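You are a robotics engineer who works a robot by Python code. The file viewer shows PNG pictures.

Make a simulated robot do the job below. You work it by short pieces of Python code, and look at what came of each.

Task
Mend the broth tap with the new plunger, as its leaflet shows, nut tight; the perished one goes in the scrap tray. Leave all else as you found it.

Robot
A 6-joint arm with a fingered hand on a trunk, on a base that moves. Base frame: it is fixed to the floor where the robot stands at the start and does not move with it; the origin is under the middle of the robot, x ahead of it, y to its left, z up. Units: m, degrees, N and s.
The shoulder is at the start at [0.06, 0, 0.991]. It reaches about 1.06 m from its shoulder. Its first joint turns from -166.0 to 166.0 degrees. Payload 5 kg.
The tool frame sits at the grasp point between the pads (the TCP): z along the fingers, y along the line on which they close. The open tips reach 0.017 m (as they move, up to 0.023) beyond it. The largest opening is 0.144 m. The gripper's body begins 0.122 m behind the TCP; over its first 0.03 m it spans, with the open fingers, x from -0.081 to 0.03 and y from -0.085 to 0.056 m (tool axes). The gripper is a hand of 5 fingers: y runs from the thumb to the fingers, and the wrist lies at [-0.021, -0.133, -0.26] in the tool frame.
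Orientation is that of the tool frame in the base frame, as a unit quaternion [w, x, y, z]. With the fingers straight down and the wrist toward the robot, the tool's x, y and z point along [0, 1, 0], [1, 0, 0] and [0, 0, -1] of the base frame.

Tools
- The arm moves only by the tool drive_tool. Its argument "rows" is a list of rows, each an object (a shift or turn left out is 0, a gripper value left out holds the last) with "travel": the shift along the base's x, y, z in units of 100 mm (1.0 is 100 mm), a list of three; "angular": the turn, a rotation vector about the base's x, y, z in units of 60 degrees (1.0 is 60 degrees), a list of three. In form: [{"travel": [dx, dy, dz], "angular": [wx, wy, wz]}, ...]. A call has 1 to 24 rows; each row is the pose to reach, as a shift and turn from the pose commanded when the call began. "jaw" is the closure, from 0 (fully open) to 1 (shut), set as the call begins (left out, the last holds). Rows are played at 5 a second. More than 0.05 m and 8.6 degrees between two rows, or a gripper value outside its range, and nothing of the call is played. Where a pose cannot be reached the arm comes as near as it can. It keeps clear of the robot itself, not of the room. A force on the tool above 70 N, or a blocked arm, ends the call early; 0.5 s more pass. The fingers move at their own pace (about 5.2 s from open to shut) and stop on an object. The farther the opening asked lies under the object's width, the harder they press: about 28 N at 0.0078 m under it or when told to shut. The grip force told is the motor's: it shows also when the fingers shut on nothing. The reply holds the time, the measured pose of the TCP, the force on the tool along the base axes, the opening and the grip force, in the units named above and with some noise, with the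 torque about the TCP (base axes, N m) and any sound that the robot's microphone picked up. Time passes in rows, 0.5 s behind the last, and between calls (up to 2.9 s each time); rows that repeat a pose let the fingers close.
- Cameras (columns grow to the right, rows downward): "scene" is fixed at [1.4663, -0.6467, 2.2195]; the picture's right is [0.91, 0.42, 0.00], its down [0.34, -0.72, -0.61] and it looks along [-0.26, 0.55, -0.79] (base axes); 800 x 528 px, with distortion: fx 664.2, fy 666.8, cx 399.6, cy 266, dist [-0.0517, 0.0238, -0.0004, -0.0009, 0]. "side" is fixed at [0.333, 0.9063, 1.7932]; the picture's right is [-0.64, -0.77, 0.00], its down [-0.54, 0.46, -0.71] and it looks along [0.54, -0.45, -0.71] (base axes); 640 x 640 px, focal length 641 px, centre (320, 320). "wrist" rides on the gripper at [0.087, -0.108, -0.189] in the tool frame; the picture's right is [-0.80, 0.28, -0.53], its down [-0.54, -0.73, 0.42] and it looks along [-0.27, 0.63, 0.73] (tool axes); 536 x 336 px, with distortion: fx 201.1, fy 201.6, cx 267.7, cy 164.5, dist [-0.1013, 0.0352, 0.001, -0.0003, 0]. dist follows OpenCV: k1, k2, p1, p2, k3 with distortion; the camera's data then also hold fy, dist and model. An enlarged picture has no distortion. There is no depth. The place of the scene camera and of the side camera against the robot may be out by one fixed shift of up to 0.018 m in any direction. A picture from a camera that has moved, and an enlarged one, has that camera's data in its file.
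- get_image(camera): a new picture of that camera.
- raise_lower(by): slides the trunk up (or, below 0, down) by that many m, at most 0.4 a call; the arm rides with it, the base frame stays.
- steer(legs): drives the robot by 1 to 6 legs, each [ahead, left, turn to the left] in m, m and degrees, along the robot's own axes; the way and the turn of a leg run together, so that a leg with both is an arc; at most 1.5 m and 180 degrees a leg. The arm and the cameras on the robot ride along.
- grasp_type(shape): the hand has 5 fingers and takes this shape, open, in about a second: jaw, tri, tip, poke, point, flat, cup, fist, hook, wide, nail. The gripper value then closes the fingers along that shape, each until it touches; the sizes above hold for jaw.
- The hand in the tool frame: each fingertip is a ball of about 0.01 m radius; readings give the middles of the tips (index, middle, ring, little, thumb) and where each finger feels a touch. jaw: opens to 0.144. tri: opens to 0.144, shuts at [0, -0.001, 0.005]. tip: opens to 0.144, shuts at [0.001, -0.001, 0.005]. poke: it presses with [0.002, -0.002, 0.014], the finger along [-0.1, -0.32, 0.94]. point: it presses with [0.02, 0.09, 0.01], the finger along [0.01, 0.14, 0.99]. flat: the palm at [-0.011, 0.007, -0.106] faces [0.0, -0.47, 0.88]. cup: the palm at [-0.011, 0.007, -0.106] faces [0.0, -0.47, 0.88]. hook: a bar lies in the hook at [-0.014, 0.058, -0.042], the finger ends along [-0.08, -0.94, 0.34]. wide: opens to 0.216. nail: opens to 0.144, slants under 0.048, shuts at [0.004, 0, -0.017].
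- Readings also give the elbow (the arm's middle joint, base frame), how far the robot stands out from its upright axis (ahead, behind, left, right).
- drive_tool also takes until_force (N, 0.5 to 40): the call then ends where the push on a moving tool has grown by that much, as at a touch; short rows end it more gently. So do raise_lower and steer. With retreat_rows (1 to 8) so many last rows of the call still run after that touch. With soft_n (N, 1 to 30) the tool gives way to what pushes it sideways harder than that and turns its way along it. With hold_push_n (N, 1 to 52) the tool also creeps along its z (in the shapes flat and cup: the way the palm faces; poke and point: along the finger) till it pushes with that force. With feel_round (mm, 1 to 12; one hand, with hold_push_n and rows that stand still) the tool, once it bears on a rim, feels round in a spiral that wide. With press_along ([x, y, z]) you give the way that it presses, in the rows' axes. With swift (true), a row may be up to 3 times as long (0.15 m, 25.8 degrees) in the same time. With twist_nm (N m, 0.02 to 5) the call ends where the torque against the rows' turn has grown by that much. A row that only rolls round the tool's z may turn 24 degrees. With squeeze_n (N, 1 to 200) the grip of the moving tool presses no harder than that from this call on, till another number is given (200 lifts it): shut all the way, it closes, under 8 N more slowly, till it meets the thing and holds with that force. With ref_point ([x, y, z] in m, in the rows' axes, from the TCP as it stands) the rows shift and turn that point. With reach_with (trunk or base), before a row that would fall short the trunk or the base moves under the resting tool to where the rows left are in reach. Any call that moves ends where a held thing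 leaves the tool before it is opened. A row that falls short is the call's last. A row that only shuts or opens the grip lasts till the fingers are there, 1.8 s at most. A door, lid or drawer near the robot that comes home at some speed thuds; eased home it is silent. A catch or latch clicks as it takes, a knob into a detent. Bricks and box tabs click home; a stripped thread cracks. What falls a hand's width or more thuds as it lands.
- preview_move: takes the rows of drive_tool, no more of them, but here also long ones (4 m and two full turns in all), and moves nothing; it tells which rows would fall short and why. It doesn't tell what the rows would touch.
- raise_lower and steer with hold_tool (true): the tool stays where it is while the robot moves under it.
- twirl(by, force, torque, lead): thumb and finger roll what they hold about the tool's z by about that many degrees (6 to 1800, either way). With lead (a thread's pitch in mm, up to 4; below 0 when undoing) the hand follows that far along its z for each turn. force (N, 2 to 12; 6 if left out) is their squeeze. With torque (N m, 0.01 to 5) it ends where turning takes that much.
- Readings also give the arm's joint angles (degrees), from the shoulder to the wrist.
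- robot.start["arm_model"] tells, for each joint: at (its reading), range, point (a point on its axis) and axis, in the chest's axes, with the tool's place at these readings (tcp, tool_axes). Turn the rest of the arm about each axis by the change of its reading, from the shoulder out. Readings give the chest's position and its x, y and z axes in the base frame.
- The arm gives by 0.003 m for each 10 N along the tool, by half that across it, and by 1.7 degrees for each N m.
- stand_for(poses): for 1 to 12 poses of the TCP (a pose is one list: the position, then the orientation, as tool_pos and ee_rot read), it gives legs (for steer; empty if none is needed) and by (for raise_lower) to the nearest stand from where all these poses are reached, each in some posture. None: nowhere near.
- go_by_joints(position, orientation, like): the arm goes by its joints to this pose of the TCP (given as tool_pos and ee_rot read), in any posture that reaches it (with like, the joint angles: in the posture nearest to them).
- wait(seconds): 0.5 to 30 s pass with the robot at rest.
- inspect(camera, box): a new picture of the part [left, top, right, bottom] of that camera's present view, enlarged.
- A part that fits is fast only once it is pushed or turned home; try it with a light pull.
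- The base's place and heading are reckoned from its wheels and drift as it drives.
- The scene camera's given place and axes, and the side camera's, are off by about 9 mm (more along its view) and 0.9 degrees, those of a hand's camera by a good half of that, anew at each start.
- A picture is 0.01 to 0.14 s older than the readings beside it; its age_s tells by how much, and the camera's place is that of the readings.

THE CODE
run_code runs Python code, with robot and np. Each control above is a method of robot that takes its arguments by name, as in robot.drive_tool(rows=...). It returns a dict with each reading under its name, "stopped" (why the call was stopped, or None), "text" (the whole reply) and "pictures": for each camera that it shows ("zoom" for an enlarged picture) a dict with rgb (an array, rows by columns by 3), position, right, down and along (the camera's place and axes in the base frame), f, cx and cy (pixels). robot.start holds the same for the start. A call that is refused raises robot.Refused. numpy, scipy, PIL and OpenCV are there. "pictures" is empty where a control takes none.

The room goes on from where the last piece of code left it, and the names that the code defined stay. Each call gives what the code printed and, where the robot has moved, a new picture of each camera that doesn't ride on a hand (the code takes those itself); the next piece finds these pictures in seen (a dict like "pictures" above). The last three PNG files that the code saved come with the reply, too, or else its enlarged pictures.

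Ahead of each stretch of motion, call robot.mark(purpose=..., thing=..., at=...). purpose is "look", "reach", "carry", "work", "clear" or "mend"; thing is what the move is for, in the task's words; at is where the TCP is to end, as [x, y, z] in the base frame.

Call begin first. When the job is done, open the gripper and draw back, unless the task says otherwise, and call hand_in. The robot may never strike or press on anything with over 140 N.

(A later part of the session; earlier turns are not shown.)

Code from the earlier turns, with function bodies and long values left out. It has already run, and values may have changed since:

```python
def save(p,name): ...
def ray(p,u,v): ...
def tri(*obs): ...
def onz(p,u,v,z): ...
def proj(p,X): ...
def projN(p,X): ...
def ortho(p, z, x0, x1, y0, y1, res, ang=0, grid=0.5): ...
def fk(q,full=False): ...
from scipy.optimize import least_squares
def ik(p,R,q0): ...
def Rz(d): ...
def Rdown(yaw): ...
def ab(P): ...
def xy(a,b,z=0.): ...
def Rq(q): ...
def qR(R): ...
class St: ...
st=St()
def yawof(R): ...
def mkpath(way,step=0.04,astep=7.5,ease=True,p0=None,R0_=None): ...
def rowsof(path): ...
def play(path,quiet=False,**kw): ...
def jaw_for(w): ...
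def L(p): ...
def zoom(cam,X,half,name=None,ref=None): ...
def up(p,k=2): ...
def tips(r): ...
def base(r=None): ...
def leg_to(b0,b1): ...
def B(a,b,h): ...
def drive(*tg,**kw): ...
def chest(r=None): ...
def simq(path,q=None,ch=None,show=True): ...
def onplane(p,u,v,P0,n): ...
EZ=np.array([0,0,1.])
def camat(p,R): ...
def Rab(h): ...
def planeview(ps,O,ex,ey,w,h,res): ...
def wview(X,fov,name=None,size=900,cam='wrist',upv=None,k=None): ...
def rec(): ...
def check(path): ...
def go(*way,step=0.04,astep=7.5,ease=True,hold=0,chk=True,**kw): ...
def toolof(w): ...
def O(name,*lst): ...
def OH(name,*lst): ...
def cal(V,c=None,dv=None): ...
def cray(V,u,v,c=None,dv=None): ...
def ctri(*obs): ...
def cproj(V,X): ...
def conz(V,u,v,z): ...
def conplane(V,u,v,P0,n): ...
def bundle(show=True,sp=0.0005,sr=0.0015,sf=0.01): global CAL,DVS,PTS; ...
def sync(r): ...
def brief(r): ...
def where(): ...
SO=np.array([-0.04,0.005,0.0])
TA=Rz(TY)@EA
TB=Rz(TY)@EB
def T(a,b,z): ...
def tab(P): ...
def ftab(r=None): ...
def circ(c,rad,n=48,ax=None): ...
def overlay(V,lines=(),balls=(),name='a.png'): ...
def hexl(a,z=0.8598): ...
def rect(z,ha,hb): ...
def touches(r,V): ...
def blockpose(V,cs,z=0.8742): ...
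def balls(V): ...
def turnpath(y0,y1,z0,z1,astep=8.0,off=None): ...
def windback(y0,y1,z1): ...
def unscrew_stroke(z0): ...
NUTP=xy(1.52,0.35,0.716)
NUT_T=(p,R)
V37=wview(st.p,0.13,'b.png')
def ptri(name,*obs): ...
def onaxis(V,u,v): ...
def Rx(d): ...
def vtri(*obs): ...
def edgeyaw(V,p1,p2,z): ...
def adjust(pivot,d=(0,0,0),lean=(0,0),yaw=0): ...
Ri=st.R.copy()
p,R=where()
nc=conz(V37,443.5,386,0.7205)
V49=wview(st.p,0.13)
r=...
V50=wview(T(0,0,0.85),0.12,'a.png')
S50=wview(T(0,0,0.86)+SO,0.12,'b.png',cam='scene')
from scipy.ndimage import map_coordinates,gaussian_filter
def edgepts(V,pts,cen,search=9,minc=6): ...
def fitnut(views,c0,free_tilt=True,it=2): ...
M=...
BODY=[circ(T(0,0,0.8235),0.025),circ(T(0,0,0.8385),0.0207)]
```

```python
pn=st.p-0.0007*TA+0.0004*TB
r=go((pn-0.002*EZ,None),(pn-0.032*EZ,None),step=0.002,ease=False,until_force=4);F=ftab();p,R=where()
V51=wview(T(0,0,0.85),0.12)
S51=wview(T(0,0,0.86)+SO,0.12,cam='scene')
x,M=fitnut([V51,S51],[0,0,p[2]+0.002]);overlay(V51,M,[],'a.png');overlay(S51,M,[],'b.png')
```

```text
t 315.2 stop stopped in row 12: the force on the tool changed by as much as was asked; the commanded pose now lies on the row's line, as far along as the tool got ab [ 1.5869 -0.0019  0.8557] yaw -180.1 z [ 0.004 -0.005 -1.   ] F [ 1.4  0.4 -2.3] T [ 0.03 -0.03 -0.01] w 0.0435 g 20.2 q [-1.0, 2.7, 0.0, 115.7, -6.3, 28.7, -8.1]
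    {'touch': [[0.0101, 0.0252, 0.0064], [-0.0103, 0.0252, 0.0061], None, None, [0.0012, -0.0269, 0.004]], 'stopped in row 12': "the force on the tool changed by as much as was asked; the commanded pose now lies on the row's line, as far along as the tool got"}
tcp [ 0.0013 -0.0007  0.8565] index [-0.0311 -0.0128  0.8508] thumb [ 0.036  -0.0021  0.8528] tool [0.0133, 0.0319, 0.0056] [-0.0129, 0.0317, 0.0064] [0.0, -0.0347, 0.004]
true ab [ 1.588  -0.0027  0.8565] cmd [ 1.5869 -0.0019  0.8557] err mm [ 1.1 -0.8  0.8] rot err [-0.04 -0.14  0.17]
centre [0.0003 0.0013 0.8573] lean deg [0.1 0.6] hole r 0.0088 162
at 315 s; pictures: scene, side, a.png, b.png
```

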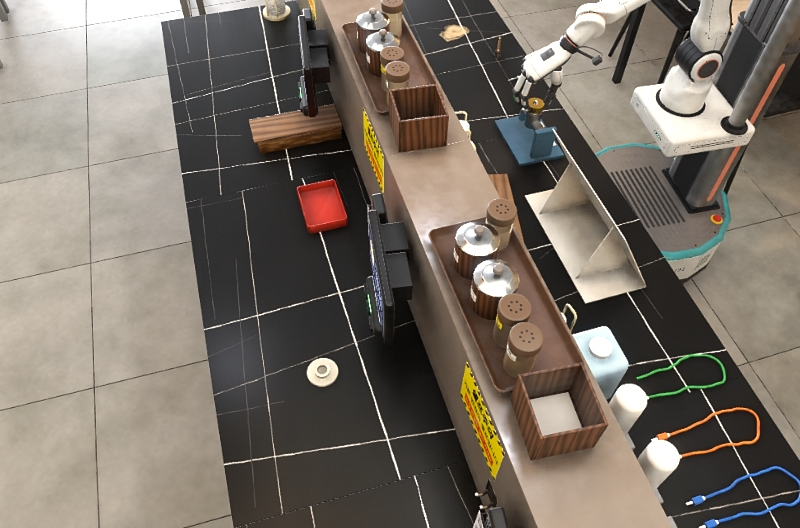

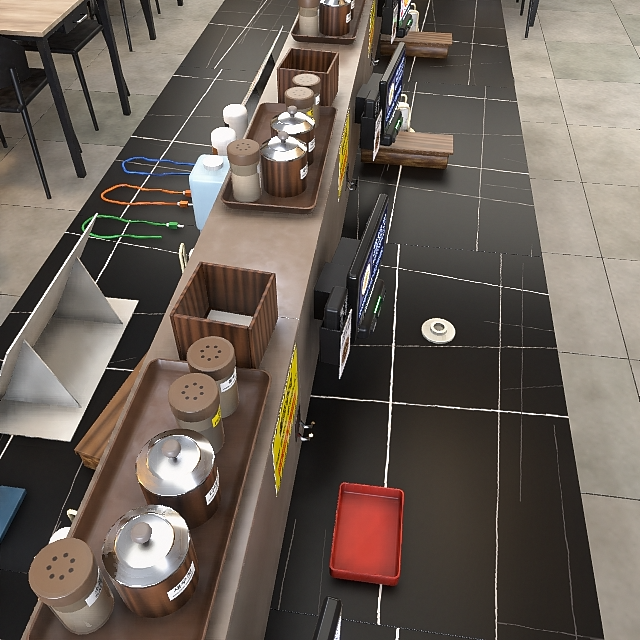

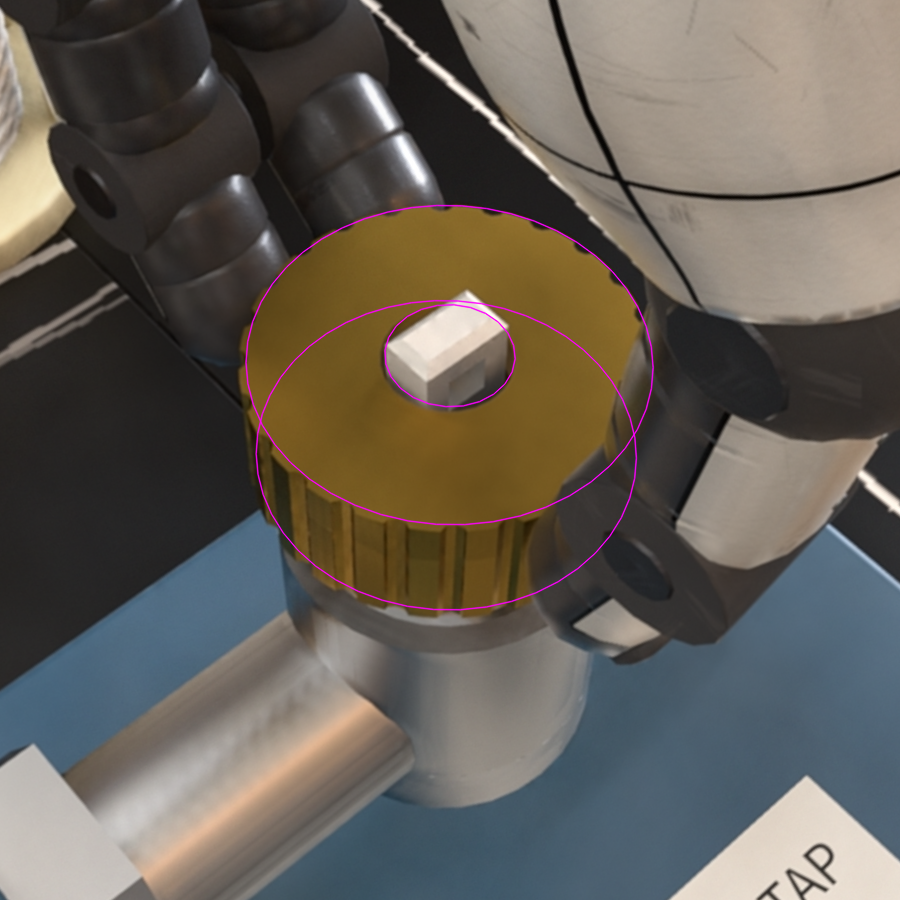

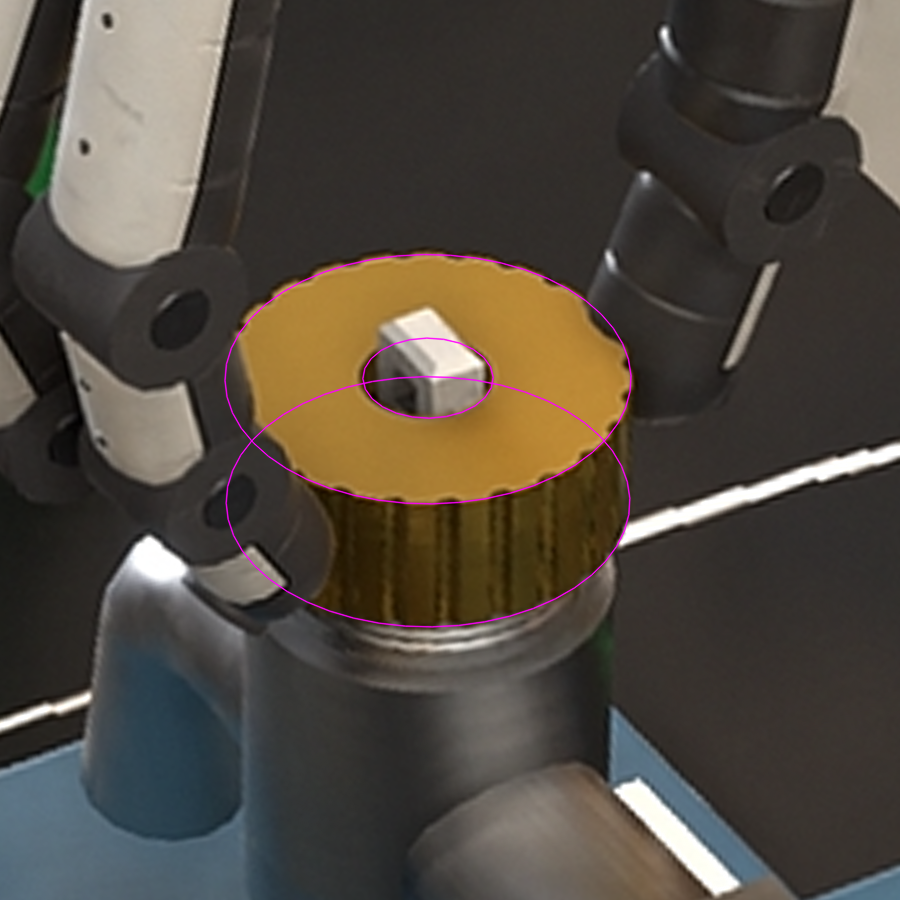

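```python
st.p=np.r_[pn[:2],0.856];st.R=Rab(-180)
r=go((st.p-0.012*EZ,None),step=0.0015,ease=False,until_force=6);F=ftab();p,R=where()
V52=wview(T(0,0,0.85),0.12)
S52=wview(T(0,0,0.86)+SO,0.12,cam='scene')
x,M=fitnut([V52,S52],[0,0,p[2]+0.002]);overlay(V52,M,[],'a.png');overlay(S52,M,[],'b.png')
```

```text
t 317.4 stop stopped in row 8: the force on the tool changed by as much as was asked; the commanded pose now lies on the row's line, as far along as the tool got ab [ 1.588  -0.0032  0.8489] yaw -180.1 z [ 0.006 -0.008 -1.   ] F [ 2.3 -2.8  0.4] T [-0.02 -0.04  0.03] w 0.0435 g 19.8 q [-1.0, 3.1, 0.0, 116.3, -5.9, 27.5, -7.9]
    {'touch': [[0.0102, 0.0247, 0.0061], [-0.0096, 0.0239, 0.0054], None, None, [0.001, -0.0278, 0.0045]], 'stopped in row 8': "the force on the tool changed by as much as was asked; the commanded pose now lies on the row's line, as far along as the tool got"}
tcp [ 0.0012 -0.0012  0.8496] index [-0.0298 -0.0134  0.8443] thumb [ 0.0376 -0.0033  0.8455] tool [0.0134, 0.0306, 0.0052] [-0.0126, 0.0311, 0.0038] [0.0007, -0.0364, 0.0043]
true ab [ 1.588  -0.0032  0.8496] cmd [ 1.588  -0.0032  0.8489] err mm [-0.  -0.   0.7] rot err [0.14 0.03 0.17]
centre [0.0008 0.0005 0.8509] lean deg [ 0.1 -0.1] hole r 0.0088 165
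at 317 s; pictures: scene, side, a.png, b.png
```

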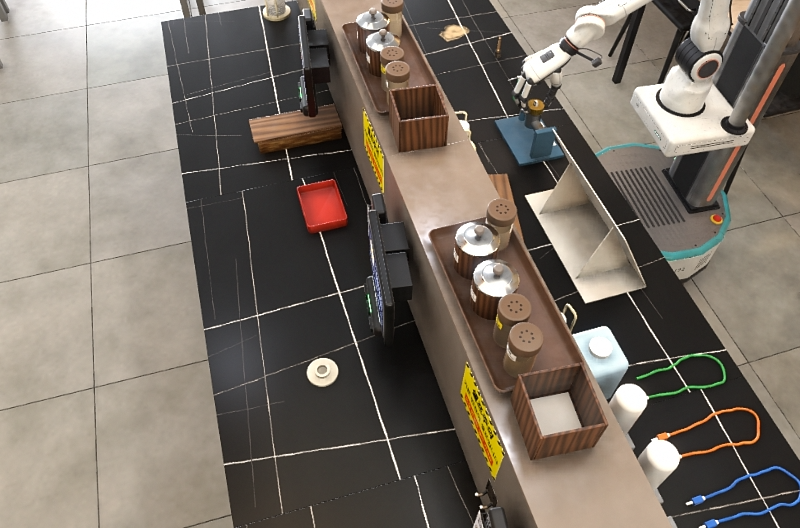

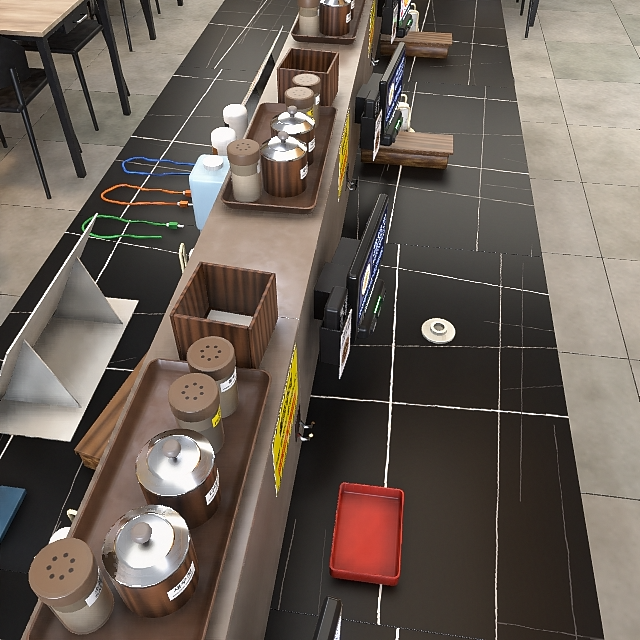

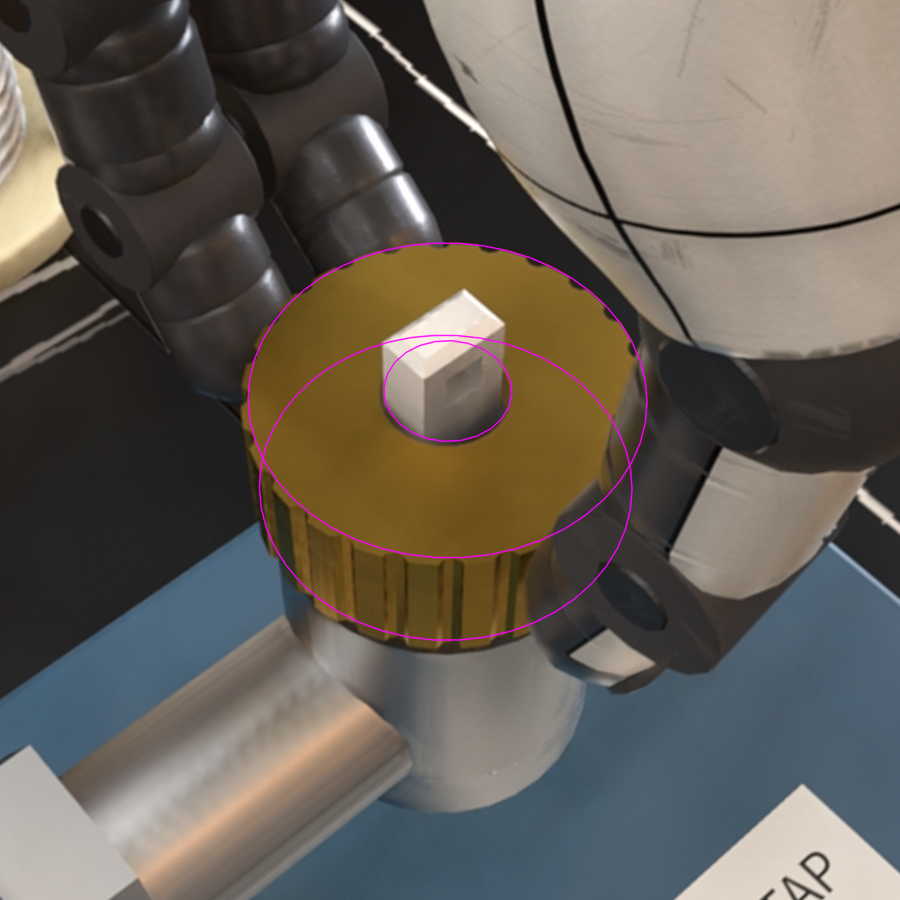

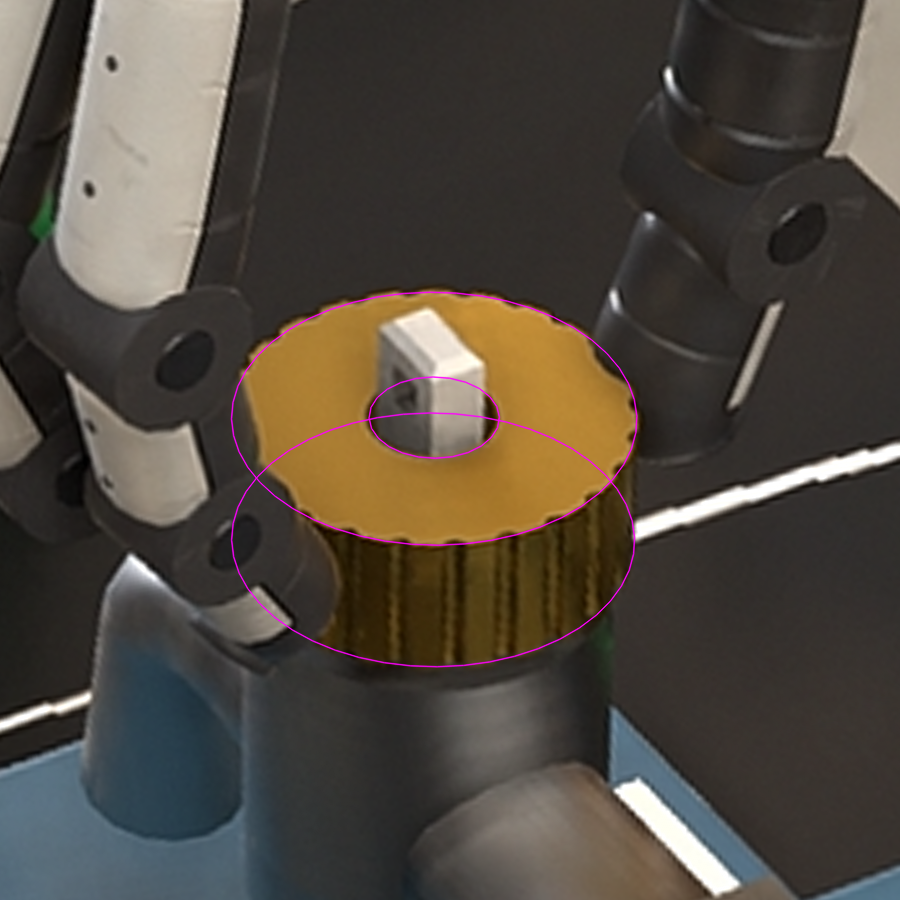

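```python
robot.mark(purpose='work',thing='nut',at=L(T(0,0,0.84)))
st.p=np.r_[pn[:2],0.849];st.R=Rab(-180)
r=play(turnpath(-180,-310,0.848,0.8465,astep=8),twist_nm=0.4);ftab()
def nutz(name=None):
    Sx=wview(T(0,0,0.86)+SO,0.12,name,cam='scene');return Sx
V53=wview(T(0,0,0.84),0.11,'a.png')
S53=nutz('b.png')
```

```text
t 321.4 stop None ab [ 1.5885 -0.0027  0.8479] yaw -310.5 z [-0.006  0.005 -1.   ] F [0.9 5.5 3.3] T [0.   0.   0.01] w 0.0451 g 19.9 q [-13.4, 37.1, 0.0, 69.0, -69.6, 130.2, 96.2]
    {'touch': [[0.0115, 0.0259, 0.0056], [-0.0088, 0.0253, 0.0045], None, None, [0.0028, -0.0262, 0.0043]]}
tcp [ 0.0015 -0.0005  0.8486] index [0.0152 0.0317 0.8429] thumb [-0.0234 -0.0252  0.8442] tool [0.0116, 0.033, 0.0057] [-0.012, 0.0314, 0.0054] [0.0015, -0.0351, 0.0044]
at 321 s; pictures: scene, side, a.png, b.png
```

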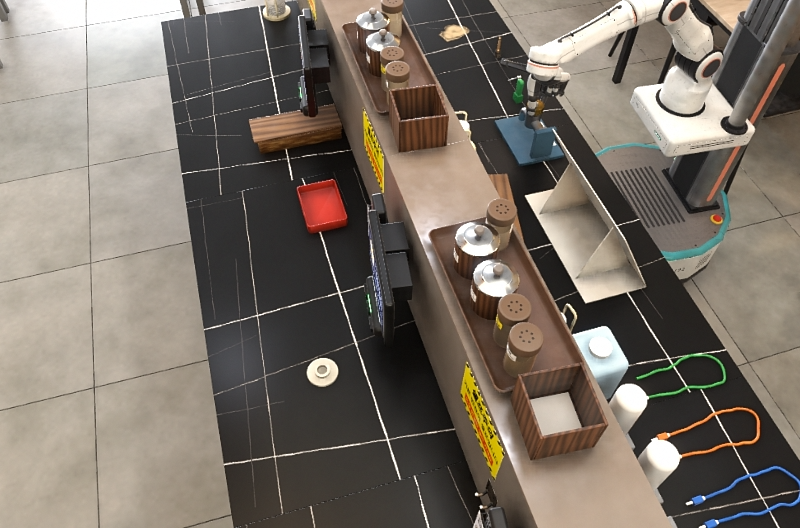

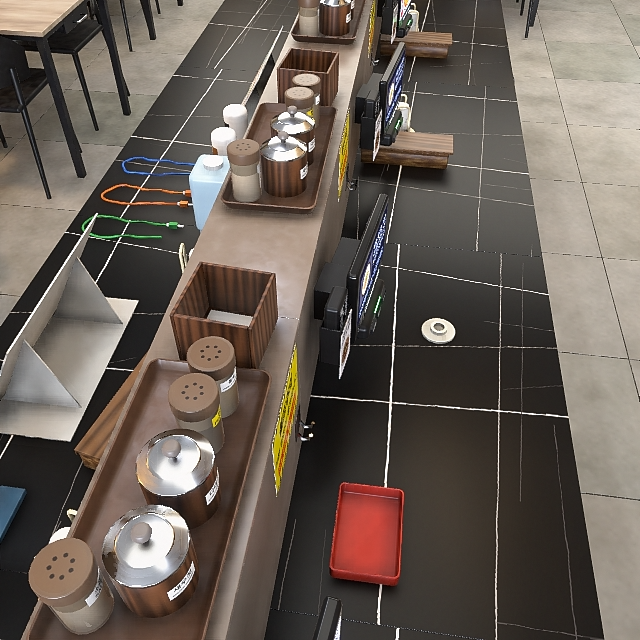

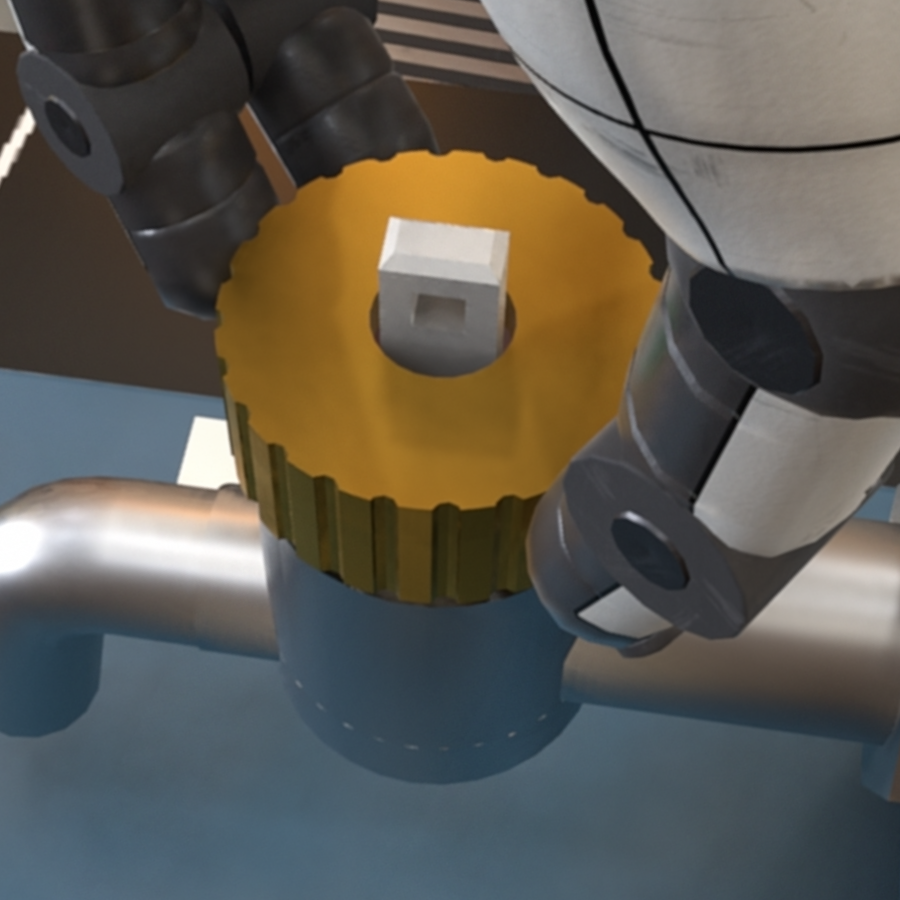

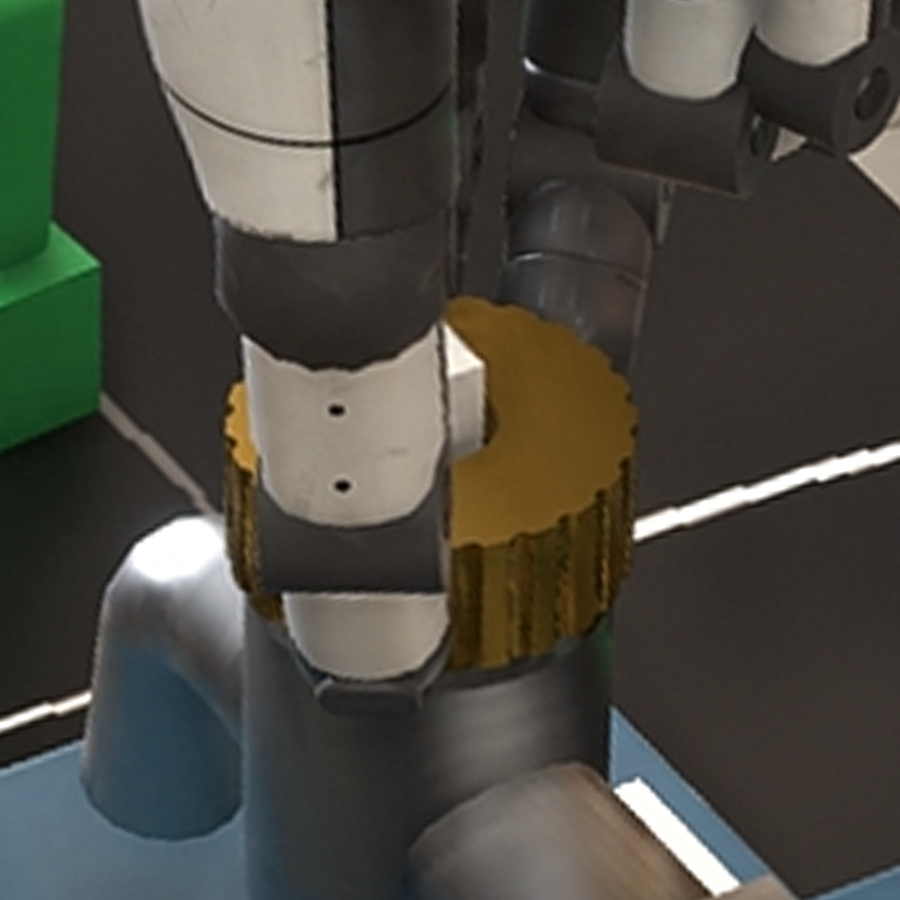

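```python
def screw_stroke(z0,y1=-310,twist=0.35,astep=12,sq=20):
    r=go((st.p+0.001*EZ,None),hold=1,jaw=jaw_for(0.072),chk=False,quiet=True)
    r=play(turnpath(-310,-100,st.p[2],z0,astep=14),quiet=True)
    if r['stopped']: brief(r);return r
    r=go((st.p,None),hold=3,jaw=1.0,squeeze_n=sq,chk=False)
    for ya,yb in((-100,-205),(-205,y1)):
        if yb>=ya: break
        r=play(turnpath(ya,yb,z0-0.0003+(ya+100)/210*0.0016,z0-0.0003+(yb+100)/210*0.0016,astep=astep),twist_nm=twist)
        if r['stopped']: break
    return r
for i,z0 in enumerate((0.8455,0.844,0.8425)):
    r=screw_stroke(z0)
    nutz('abc'[i]+'.png')
    if r['stopped']: break
```

```text
t 330.4 stop None ab [ 1.5883 -0.0029  0.8448] yaw -100.2 z [ 0.004  0.003 -1.   ] F [-0.5 -1.7 -0.7] T [ 0.   -0.03 -0.02] w 0.0458 g 20.5 q [10.2, 24.7, 0.0, 88.5, 13.9, 86.1, -130.3]
    {'mean force': [0.45, -1.32, 0.27], 'touch': [[0.0113, 0.0258, 0.007], [-0.0097, 0.0248, 0.0054], None, None, [0.0013, -0.0269, 0.0038]]}
t 333.1 stop None ab [ 1.588  -0.0024  0.8444] yaw -205.2 z [-0.005 -0.007 -1.   ] F [ 2.7 -0.1 -0.2] T [-0.02 -0.11  0.04] w 0.0443 g 20.1 q [-8.5, 4.3, 0.0, 115.8, -45.9, 37.8, 49.0]
    {'touch': [[0.0104, 0.0245, 0.0066], [-0.01, 0.0243, 0.0054], None, None, [0.0022, -0.0277, 0.003]]}
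t 335.5 stop None ab [ 1.5882 -0.0022  0.8438] yaw -310.1 z [-0.008  0.007 -1.   ] F [ 2.4 -1.3  0.4] T [-0.05 -0.03  0.07] w 0.0435 g 19.9 q [-13.4, 37.0, 0.0, 69.7, -68.8, 128.9, 97.0]
    {'touch': [[0.0095, 0.0245, 0.0056], [-0.0104, 0.0236, 0.0058], None, None, [0.0013, -0.0265, 0.0042]]}
t 344.3 stop None ab [ 1.589  -0.0033  0.8425] yaw -100.2 z [ 0.006 -0.001 -1.   ] F [-0.4 -2.2  0.6] T [-0.03 -0.02 -0.04] w 0.0446 g 20.3 q [10.1, 24.9, 0.0, 88.5, 14.0, 86.1, -130.3]
    {'mean force': [0.99, -1.05, 0.15], 'touch': [[0.0106, 0.0249, 0.007], [-0.0103, 0.0235, 0.0046], None, None, [0.0013, -0.028, 0.0035]]}
t 347.0 stop None ab [ 1.5878 -0.0024  0.8428] yaw -205.1 z [-0.003 -0.007 -1.   ] F [-0.9  1.5  0.2] T [ 0.   -0.01  0.07] w 0.0442 g 19.8 q [-8.4, 4.4, 0.0, 116.0, -45.7, 37.3, 49.1]
    {'touch': [[0.0099, 0.0243, 0.0062], [-0.0088, 0.0249, 0.006], None, None, [0.0009, -0.0274, 0.004]]}
t 349.4 stop None ab [ 1.5904 -0.0017  0.8437] yaw -310.3 z [-0.002  0.001 -1.   ] F [ 2.7  3.8 -0.5] T [ 0.01 -0.09  0.01] w 0.0442 g 20.1 q [-13.3, 37.3, 0.0, 69.6, -68.7, 129.1, 96.7]
    {'touch': [[0.01, 0.0251, 0.0065], [-0.01, 0.024, 0.0068], None, None, [0.001, -0.0282, 0.0046]]}
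t 357.4 stop None ab [ 1.5878 -0.0026  0.8414] yaw -100.2 z [ 0.004  0.003 -1.   ] F [-0.3 -0.8 -0.1] T [-0.04  0.03 -0.01] w 0.0474 g 19.8 q [10.2, 24.8, 0.0, 88.7, 14.0, 85.8, -130.5]
    {'mean force': [0.17, -0.58, -0.1], 'touch': [[0.01, 0.0256, 0.0056], [-0.009, 0.0258, 0.0053], None, None, [0.0009, -0.0277, 0.0039]]}
t 360.1 stop None ab [ 1.5892 -0.0021  0.8413] yaw -205.0 z [-0.004 -0.009 -1.   ] F [-2.6 -0.1 -0.3] T [0.01 0.01 0.05] w 0.047 g 20.3 q [-8.4, 4.3, 0.0, 116.2, -45.9, 37.1, 49.5]
    {'touch': [[0.0105, 0.025, 0.0057], [-0.0087, 0.0246, 0.0046], None, None, [0.0003, -0.0272, 0.0035]]}
t 362.5 stop None ab [ 1.5885 -0.0019  0.8393] yaw -310.3 z [-0.01   0.004 -1.   ] F [0.8 3.2 0. ] T [ 0.01 -0.01  0.01] w 0.047 g 19.8 q [-13.4, 37.1, 0.0, 69.9, -68.2, 128.3, 97.7]
    {'touch': [[0.0102, 0.0265, 0.0049], [-0.0088, 0.0252, 0.0051], None, None, [0.0011, -0.0266, 0.0041]]}
at 362 s; pictures: scene, side, a.png, b.png, c.png
```

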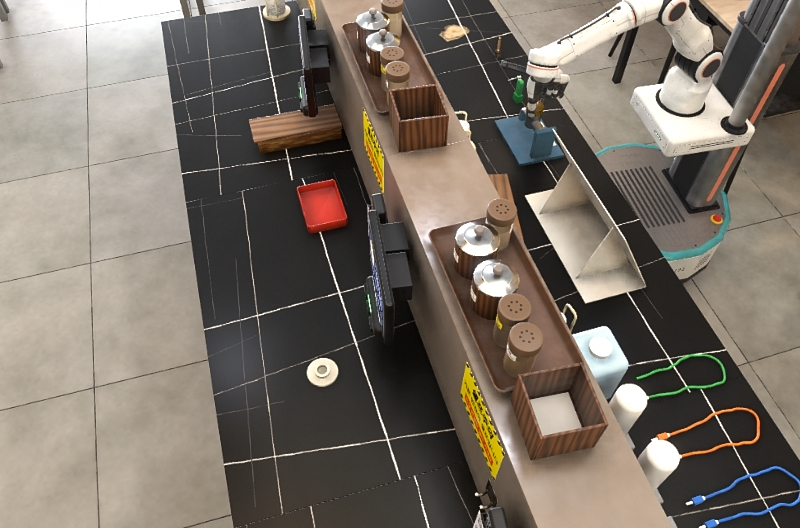

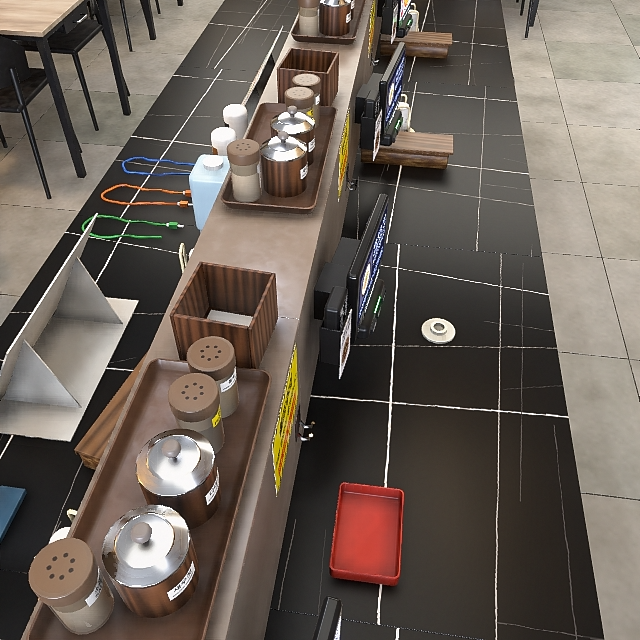

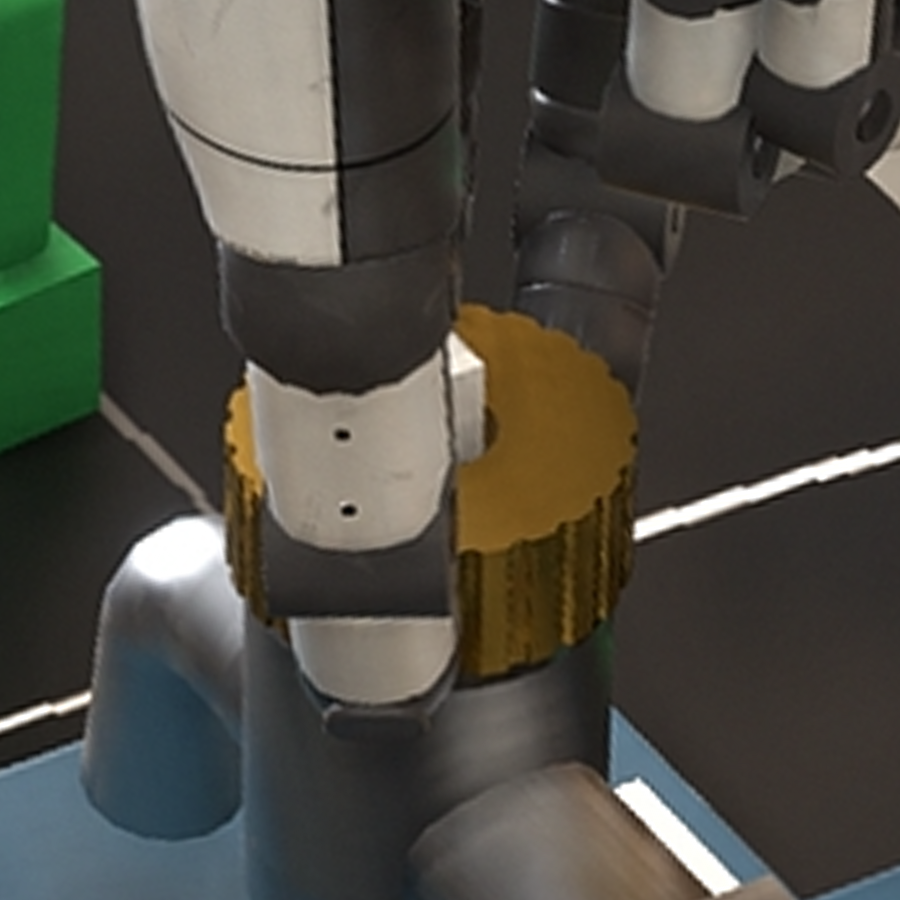

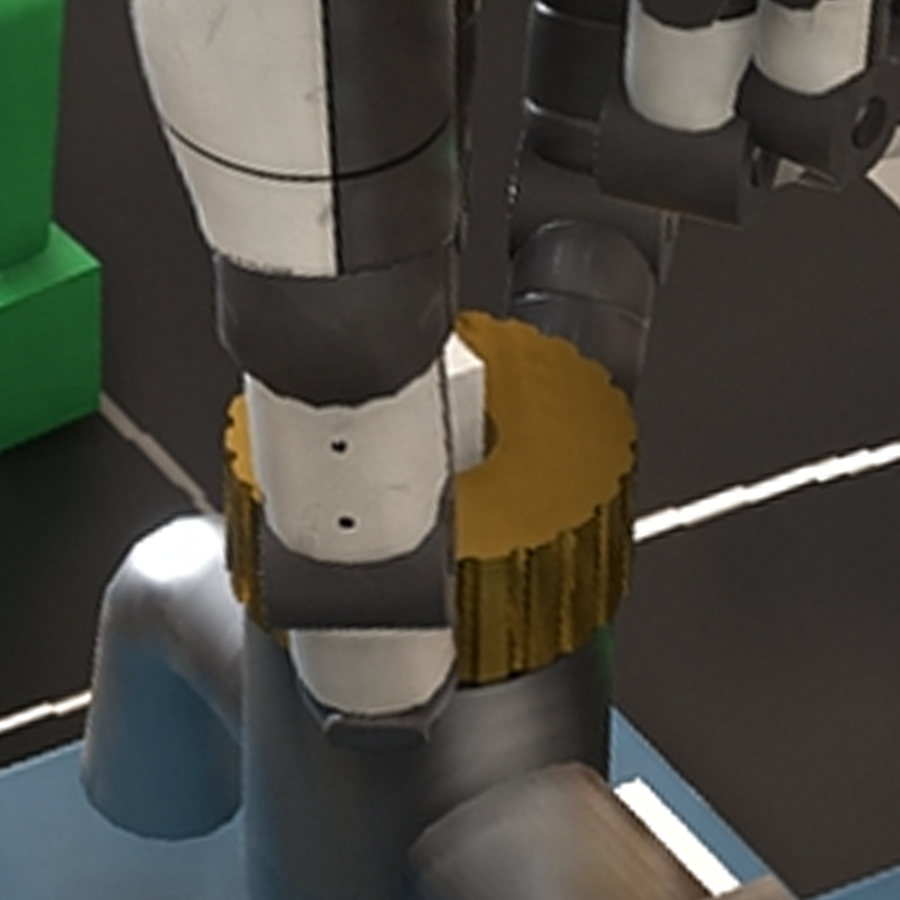

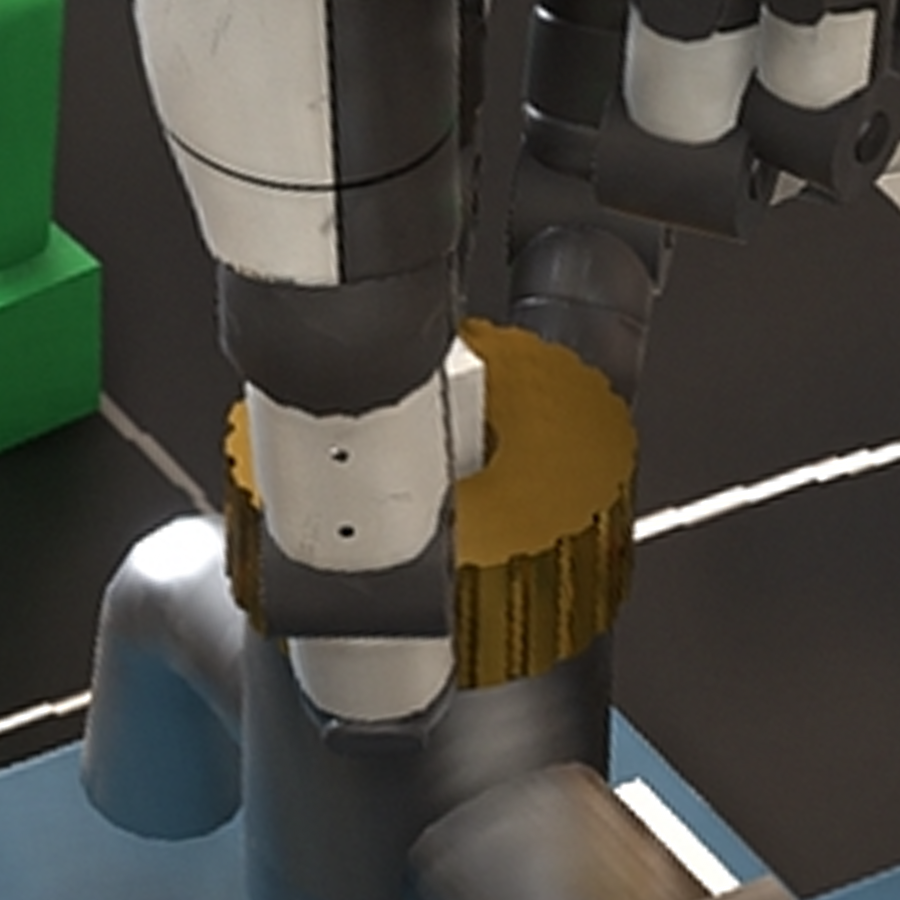

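```python
import inspect as _i
nutz('a.png')
```

```text
at 362 s; pictures: a.png
```

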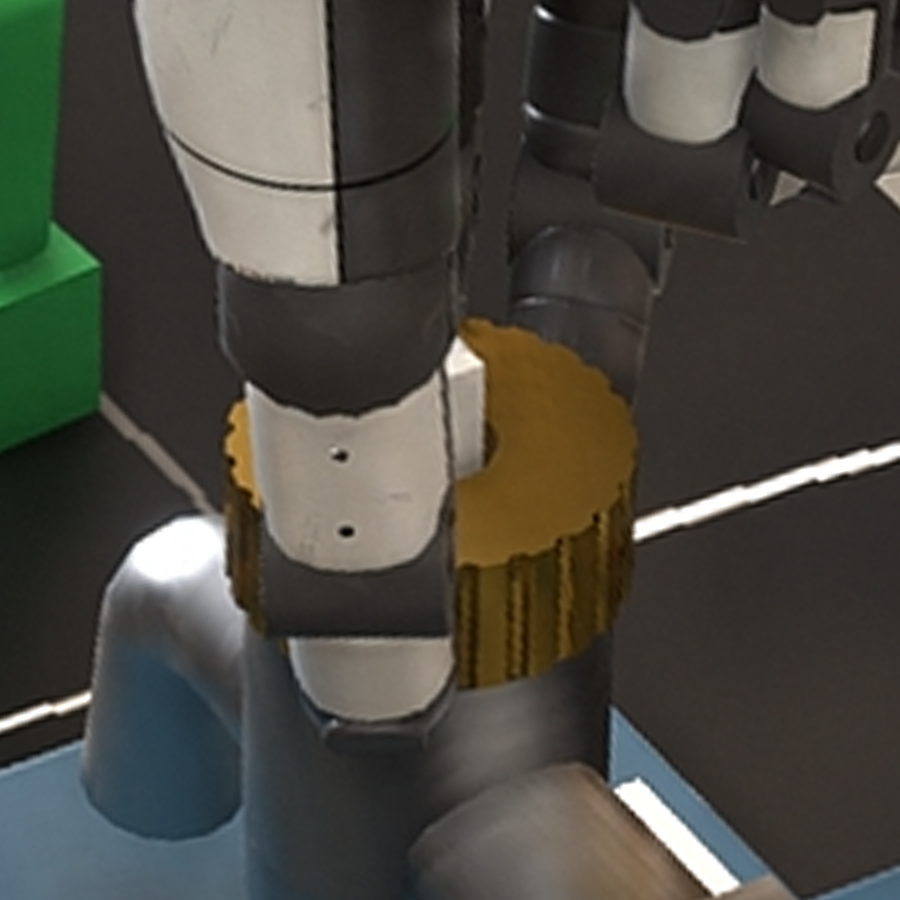

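```python
robot.mark(purpose='work',thing='nut',at=L(T(0,0,0.8395)))
r=screw_stroke(0.841,astep=10)
nutz('a.png')
```

```text
t 370.6 stop None ab [ 1.588  -0.0037  0.8399] yaw -100.2 z [ 0.006  0.004 -1.   ] F [-0.5 -2.2 -1.3] T [0.01 0.   0.  ] w 0.045 g 20.0 q [10.1, 25.1, 0.0, 88.5, 14.0, 85.9, -130.4]
    {'mean force': [0.37, -1.2, 0.04], 'touch': [[0.0101, 0.0249, 0.0063], [-0.0092, 0.0246, 0.0055], None, None, [0.0013, -0.0273, 0.0037]]}
t 373.5 stop None ab [ 1.5883 -0.0015  0.8385] yaw -204.9 z [-0.    -0.008 -1.   ] F [-1.4  0.5  1. ] T [0.02 0.04 0.03] w 0.0448 g 20.0 q [-8.4, 4.5, 0.0, 116.1, -45.9, 37.1, 49.3]
    {'touch': [[0.0098, 0.0248, 0.0068], [-0.0096, 0.0246, 0.0063], None, None, [0.0017, -0.0271, 0.0046]]}
t 376.3 stop None ab [ 1.5887 -0.0019  0.8382] yaw -310.2 z [-0.005  0.004 -1.   ] F [-0.9  3.9  1.3] T [0.   0.05 0.01] w 0.0437 g 19.8 q [-13.4, 37.2, 0.0, 70.0, -68.3, 128.2, 97.6]
    {'touch': [[0.0102, 0.0251, 0.006], [-0.0097, 0.0239, 0.0059], None, None, [0.0015, -0.0269, 0.0044]]}
at 376 s; pictures: scene, side, a.png
```

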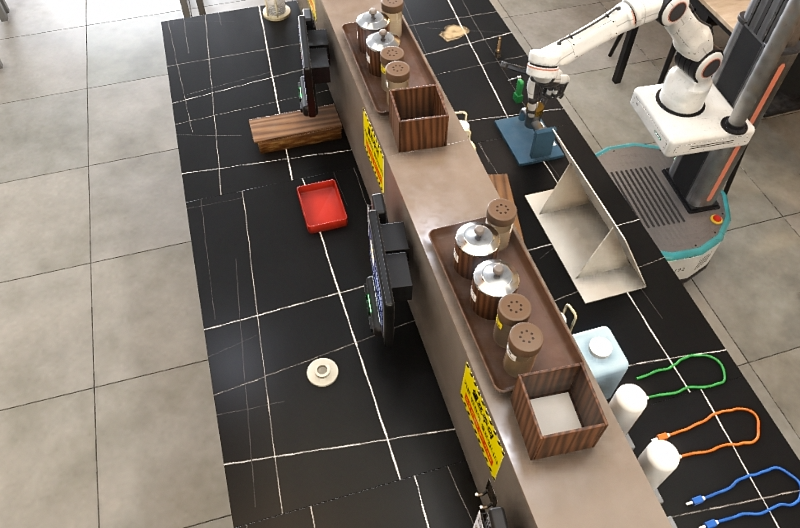

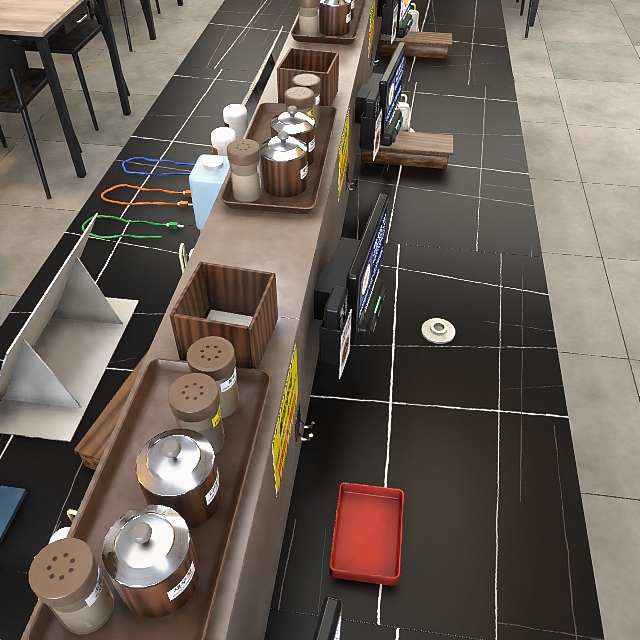

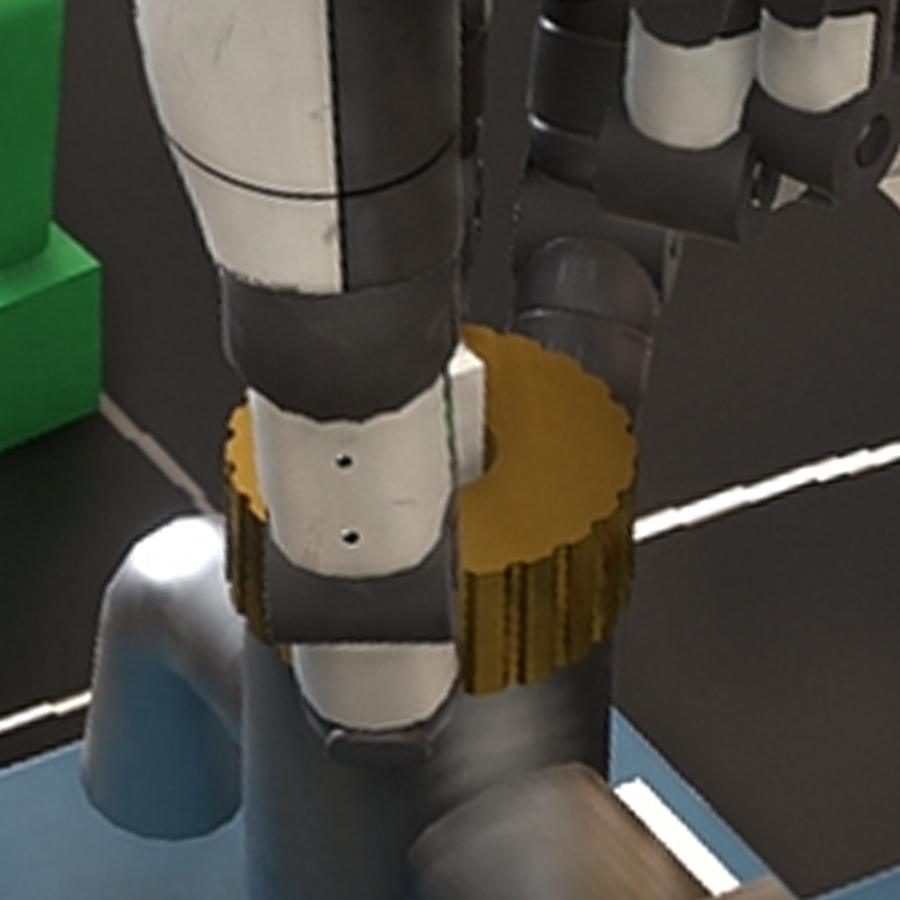

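```python
robot.mark(purpose='work',thing='nut',at=L(T(0,0,0.8385)))
r=screw_stroke(0.8397,astep=5,twist=0.3,sq=28)
print(r['text'])
nutz('a.png')
```

```text
t 384.2 stop None ab [ 1.5881 -0.0016  0.8391] yaw -100.3 z [ 0.004  0.005 -1.   ] F [-0.4  0.2  0.8] T [ 0.01 -0.02 -0.03] w 0.0439 g 28.1 q [10.1, 25.0, 0.0, 88.9, 14.3, 85.2, -130.3]
    {'mean force': [-0.17, -0.26, -0.08], 'touch': [[0.0094, 0.0256, 0.0058], [-0.0094, 0.025, 0.0053], None, None, [0.0005, -0.0269, 0.004]]}
t 388.9 stop None ab [ 1.5882 -0.0019  0.8387] yaw -204.6 z [-0.002 -0.009 -1.   ] F [-2.4  1.8  0.1] T [0.02 0.07 0.32] w 0.0431 g 28.4 q [-8.4, 4.5, 0.0, 116.4, -46.0, 36.5, 49.6]
    {'touch': [[0.0117, 0.0246, 0.0058], [-0.0103, 0.025, 0.006], None, None, [-0.0012, -0.0277, 0.0043]]}
t 390.3 stop stopped in row 5: the torque grew by the amount asked; the commanded pose is now the measured one ab [ 1.5882 -0.0015  0.8388] yaw -218.0 z [-0.006 -0.003 -1.   ] F [0.6 0.2 0.3] T [-0.04 -0.    0.6 ] w 0.0413 g 28.1 q [-12.0, 7.0, 0.0, 113.5, -55.8, 48.1, 64.9]
    {'touch': [[0.01, 0.0236, 0.0058], [-0.0101, 0.0245, 0.0052], None, None, [-0.0017, -0.0268, 0.0039]], 'stopped in row 5': 'the torque grew by the amount asked; the commanded pose is now the measured one'}
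t: 390.3
tool_pos: [1.1868, 1.0533, 0.8402]
ee_rot: [0.003, 0.729, -0.684, 0.001]
contact_force: [0.3, 0.5, 0.3]
torque: [-0.03, -0.03, 0.6]
width: 0.0413
grip_force: 28.1
shape: tri
fingertips: [[0.012, 0.0302, 0.0058], [-0.0115, 0.0322, 0.0062], [-0.0361, -0.0066, -0.0925], [-0.0527, -0.0083, -0.0992], [-0.0038, -0.0347, 0.004]]
touch: [[0.01, 0.0236, 0.0058], [-0.0101, 0.0245, 0.0052], -, -, [-0.0017, -0.0268, 0.0039]]
joint angles: [-12.0, 7.0, 0.0, 113.5, -55.8, 48.1, 64.9]
elbow: [1.5503, 1.381, 1.2715]
joints allow a turn about the tool's z of: [180.0, -30.0]
trunk travel left (down, up): [-0.337, 0.253]
robot x, y, heading: [1.6473, 1.4865, -139.8]
stands out: [0.697, 0.319, 0.319, 0.319]
chest position: [1.6423, 1.4838, 0.9278]
chest axes: [[-0.7624, -0.6471, -0.0008], [0.6471, -0.7624, -0.0005], [-0.0003, -0.0009, 1.0]]
stopped in row 5: the torque grew by the amount asked; the commanded pose is now the measured one
at 390 s; pictures: scene, side, a.png
```

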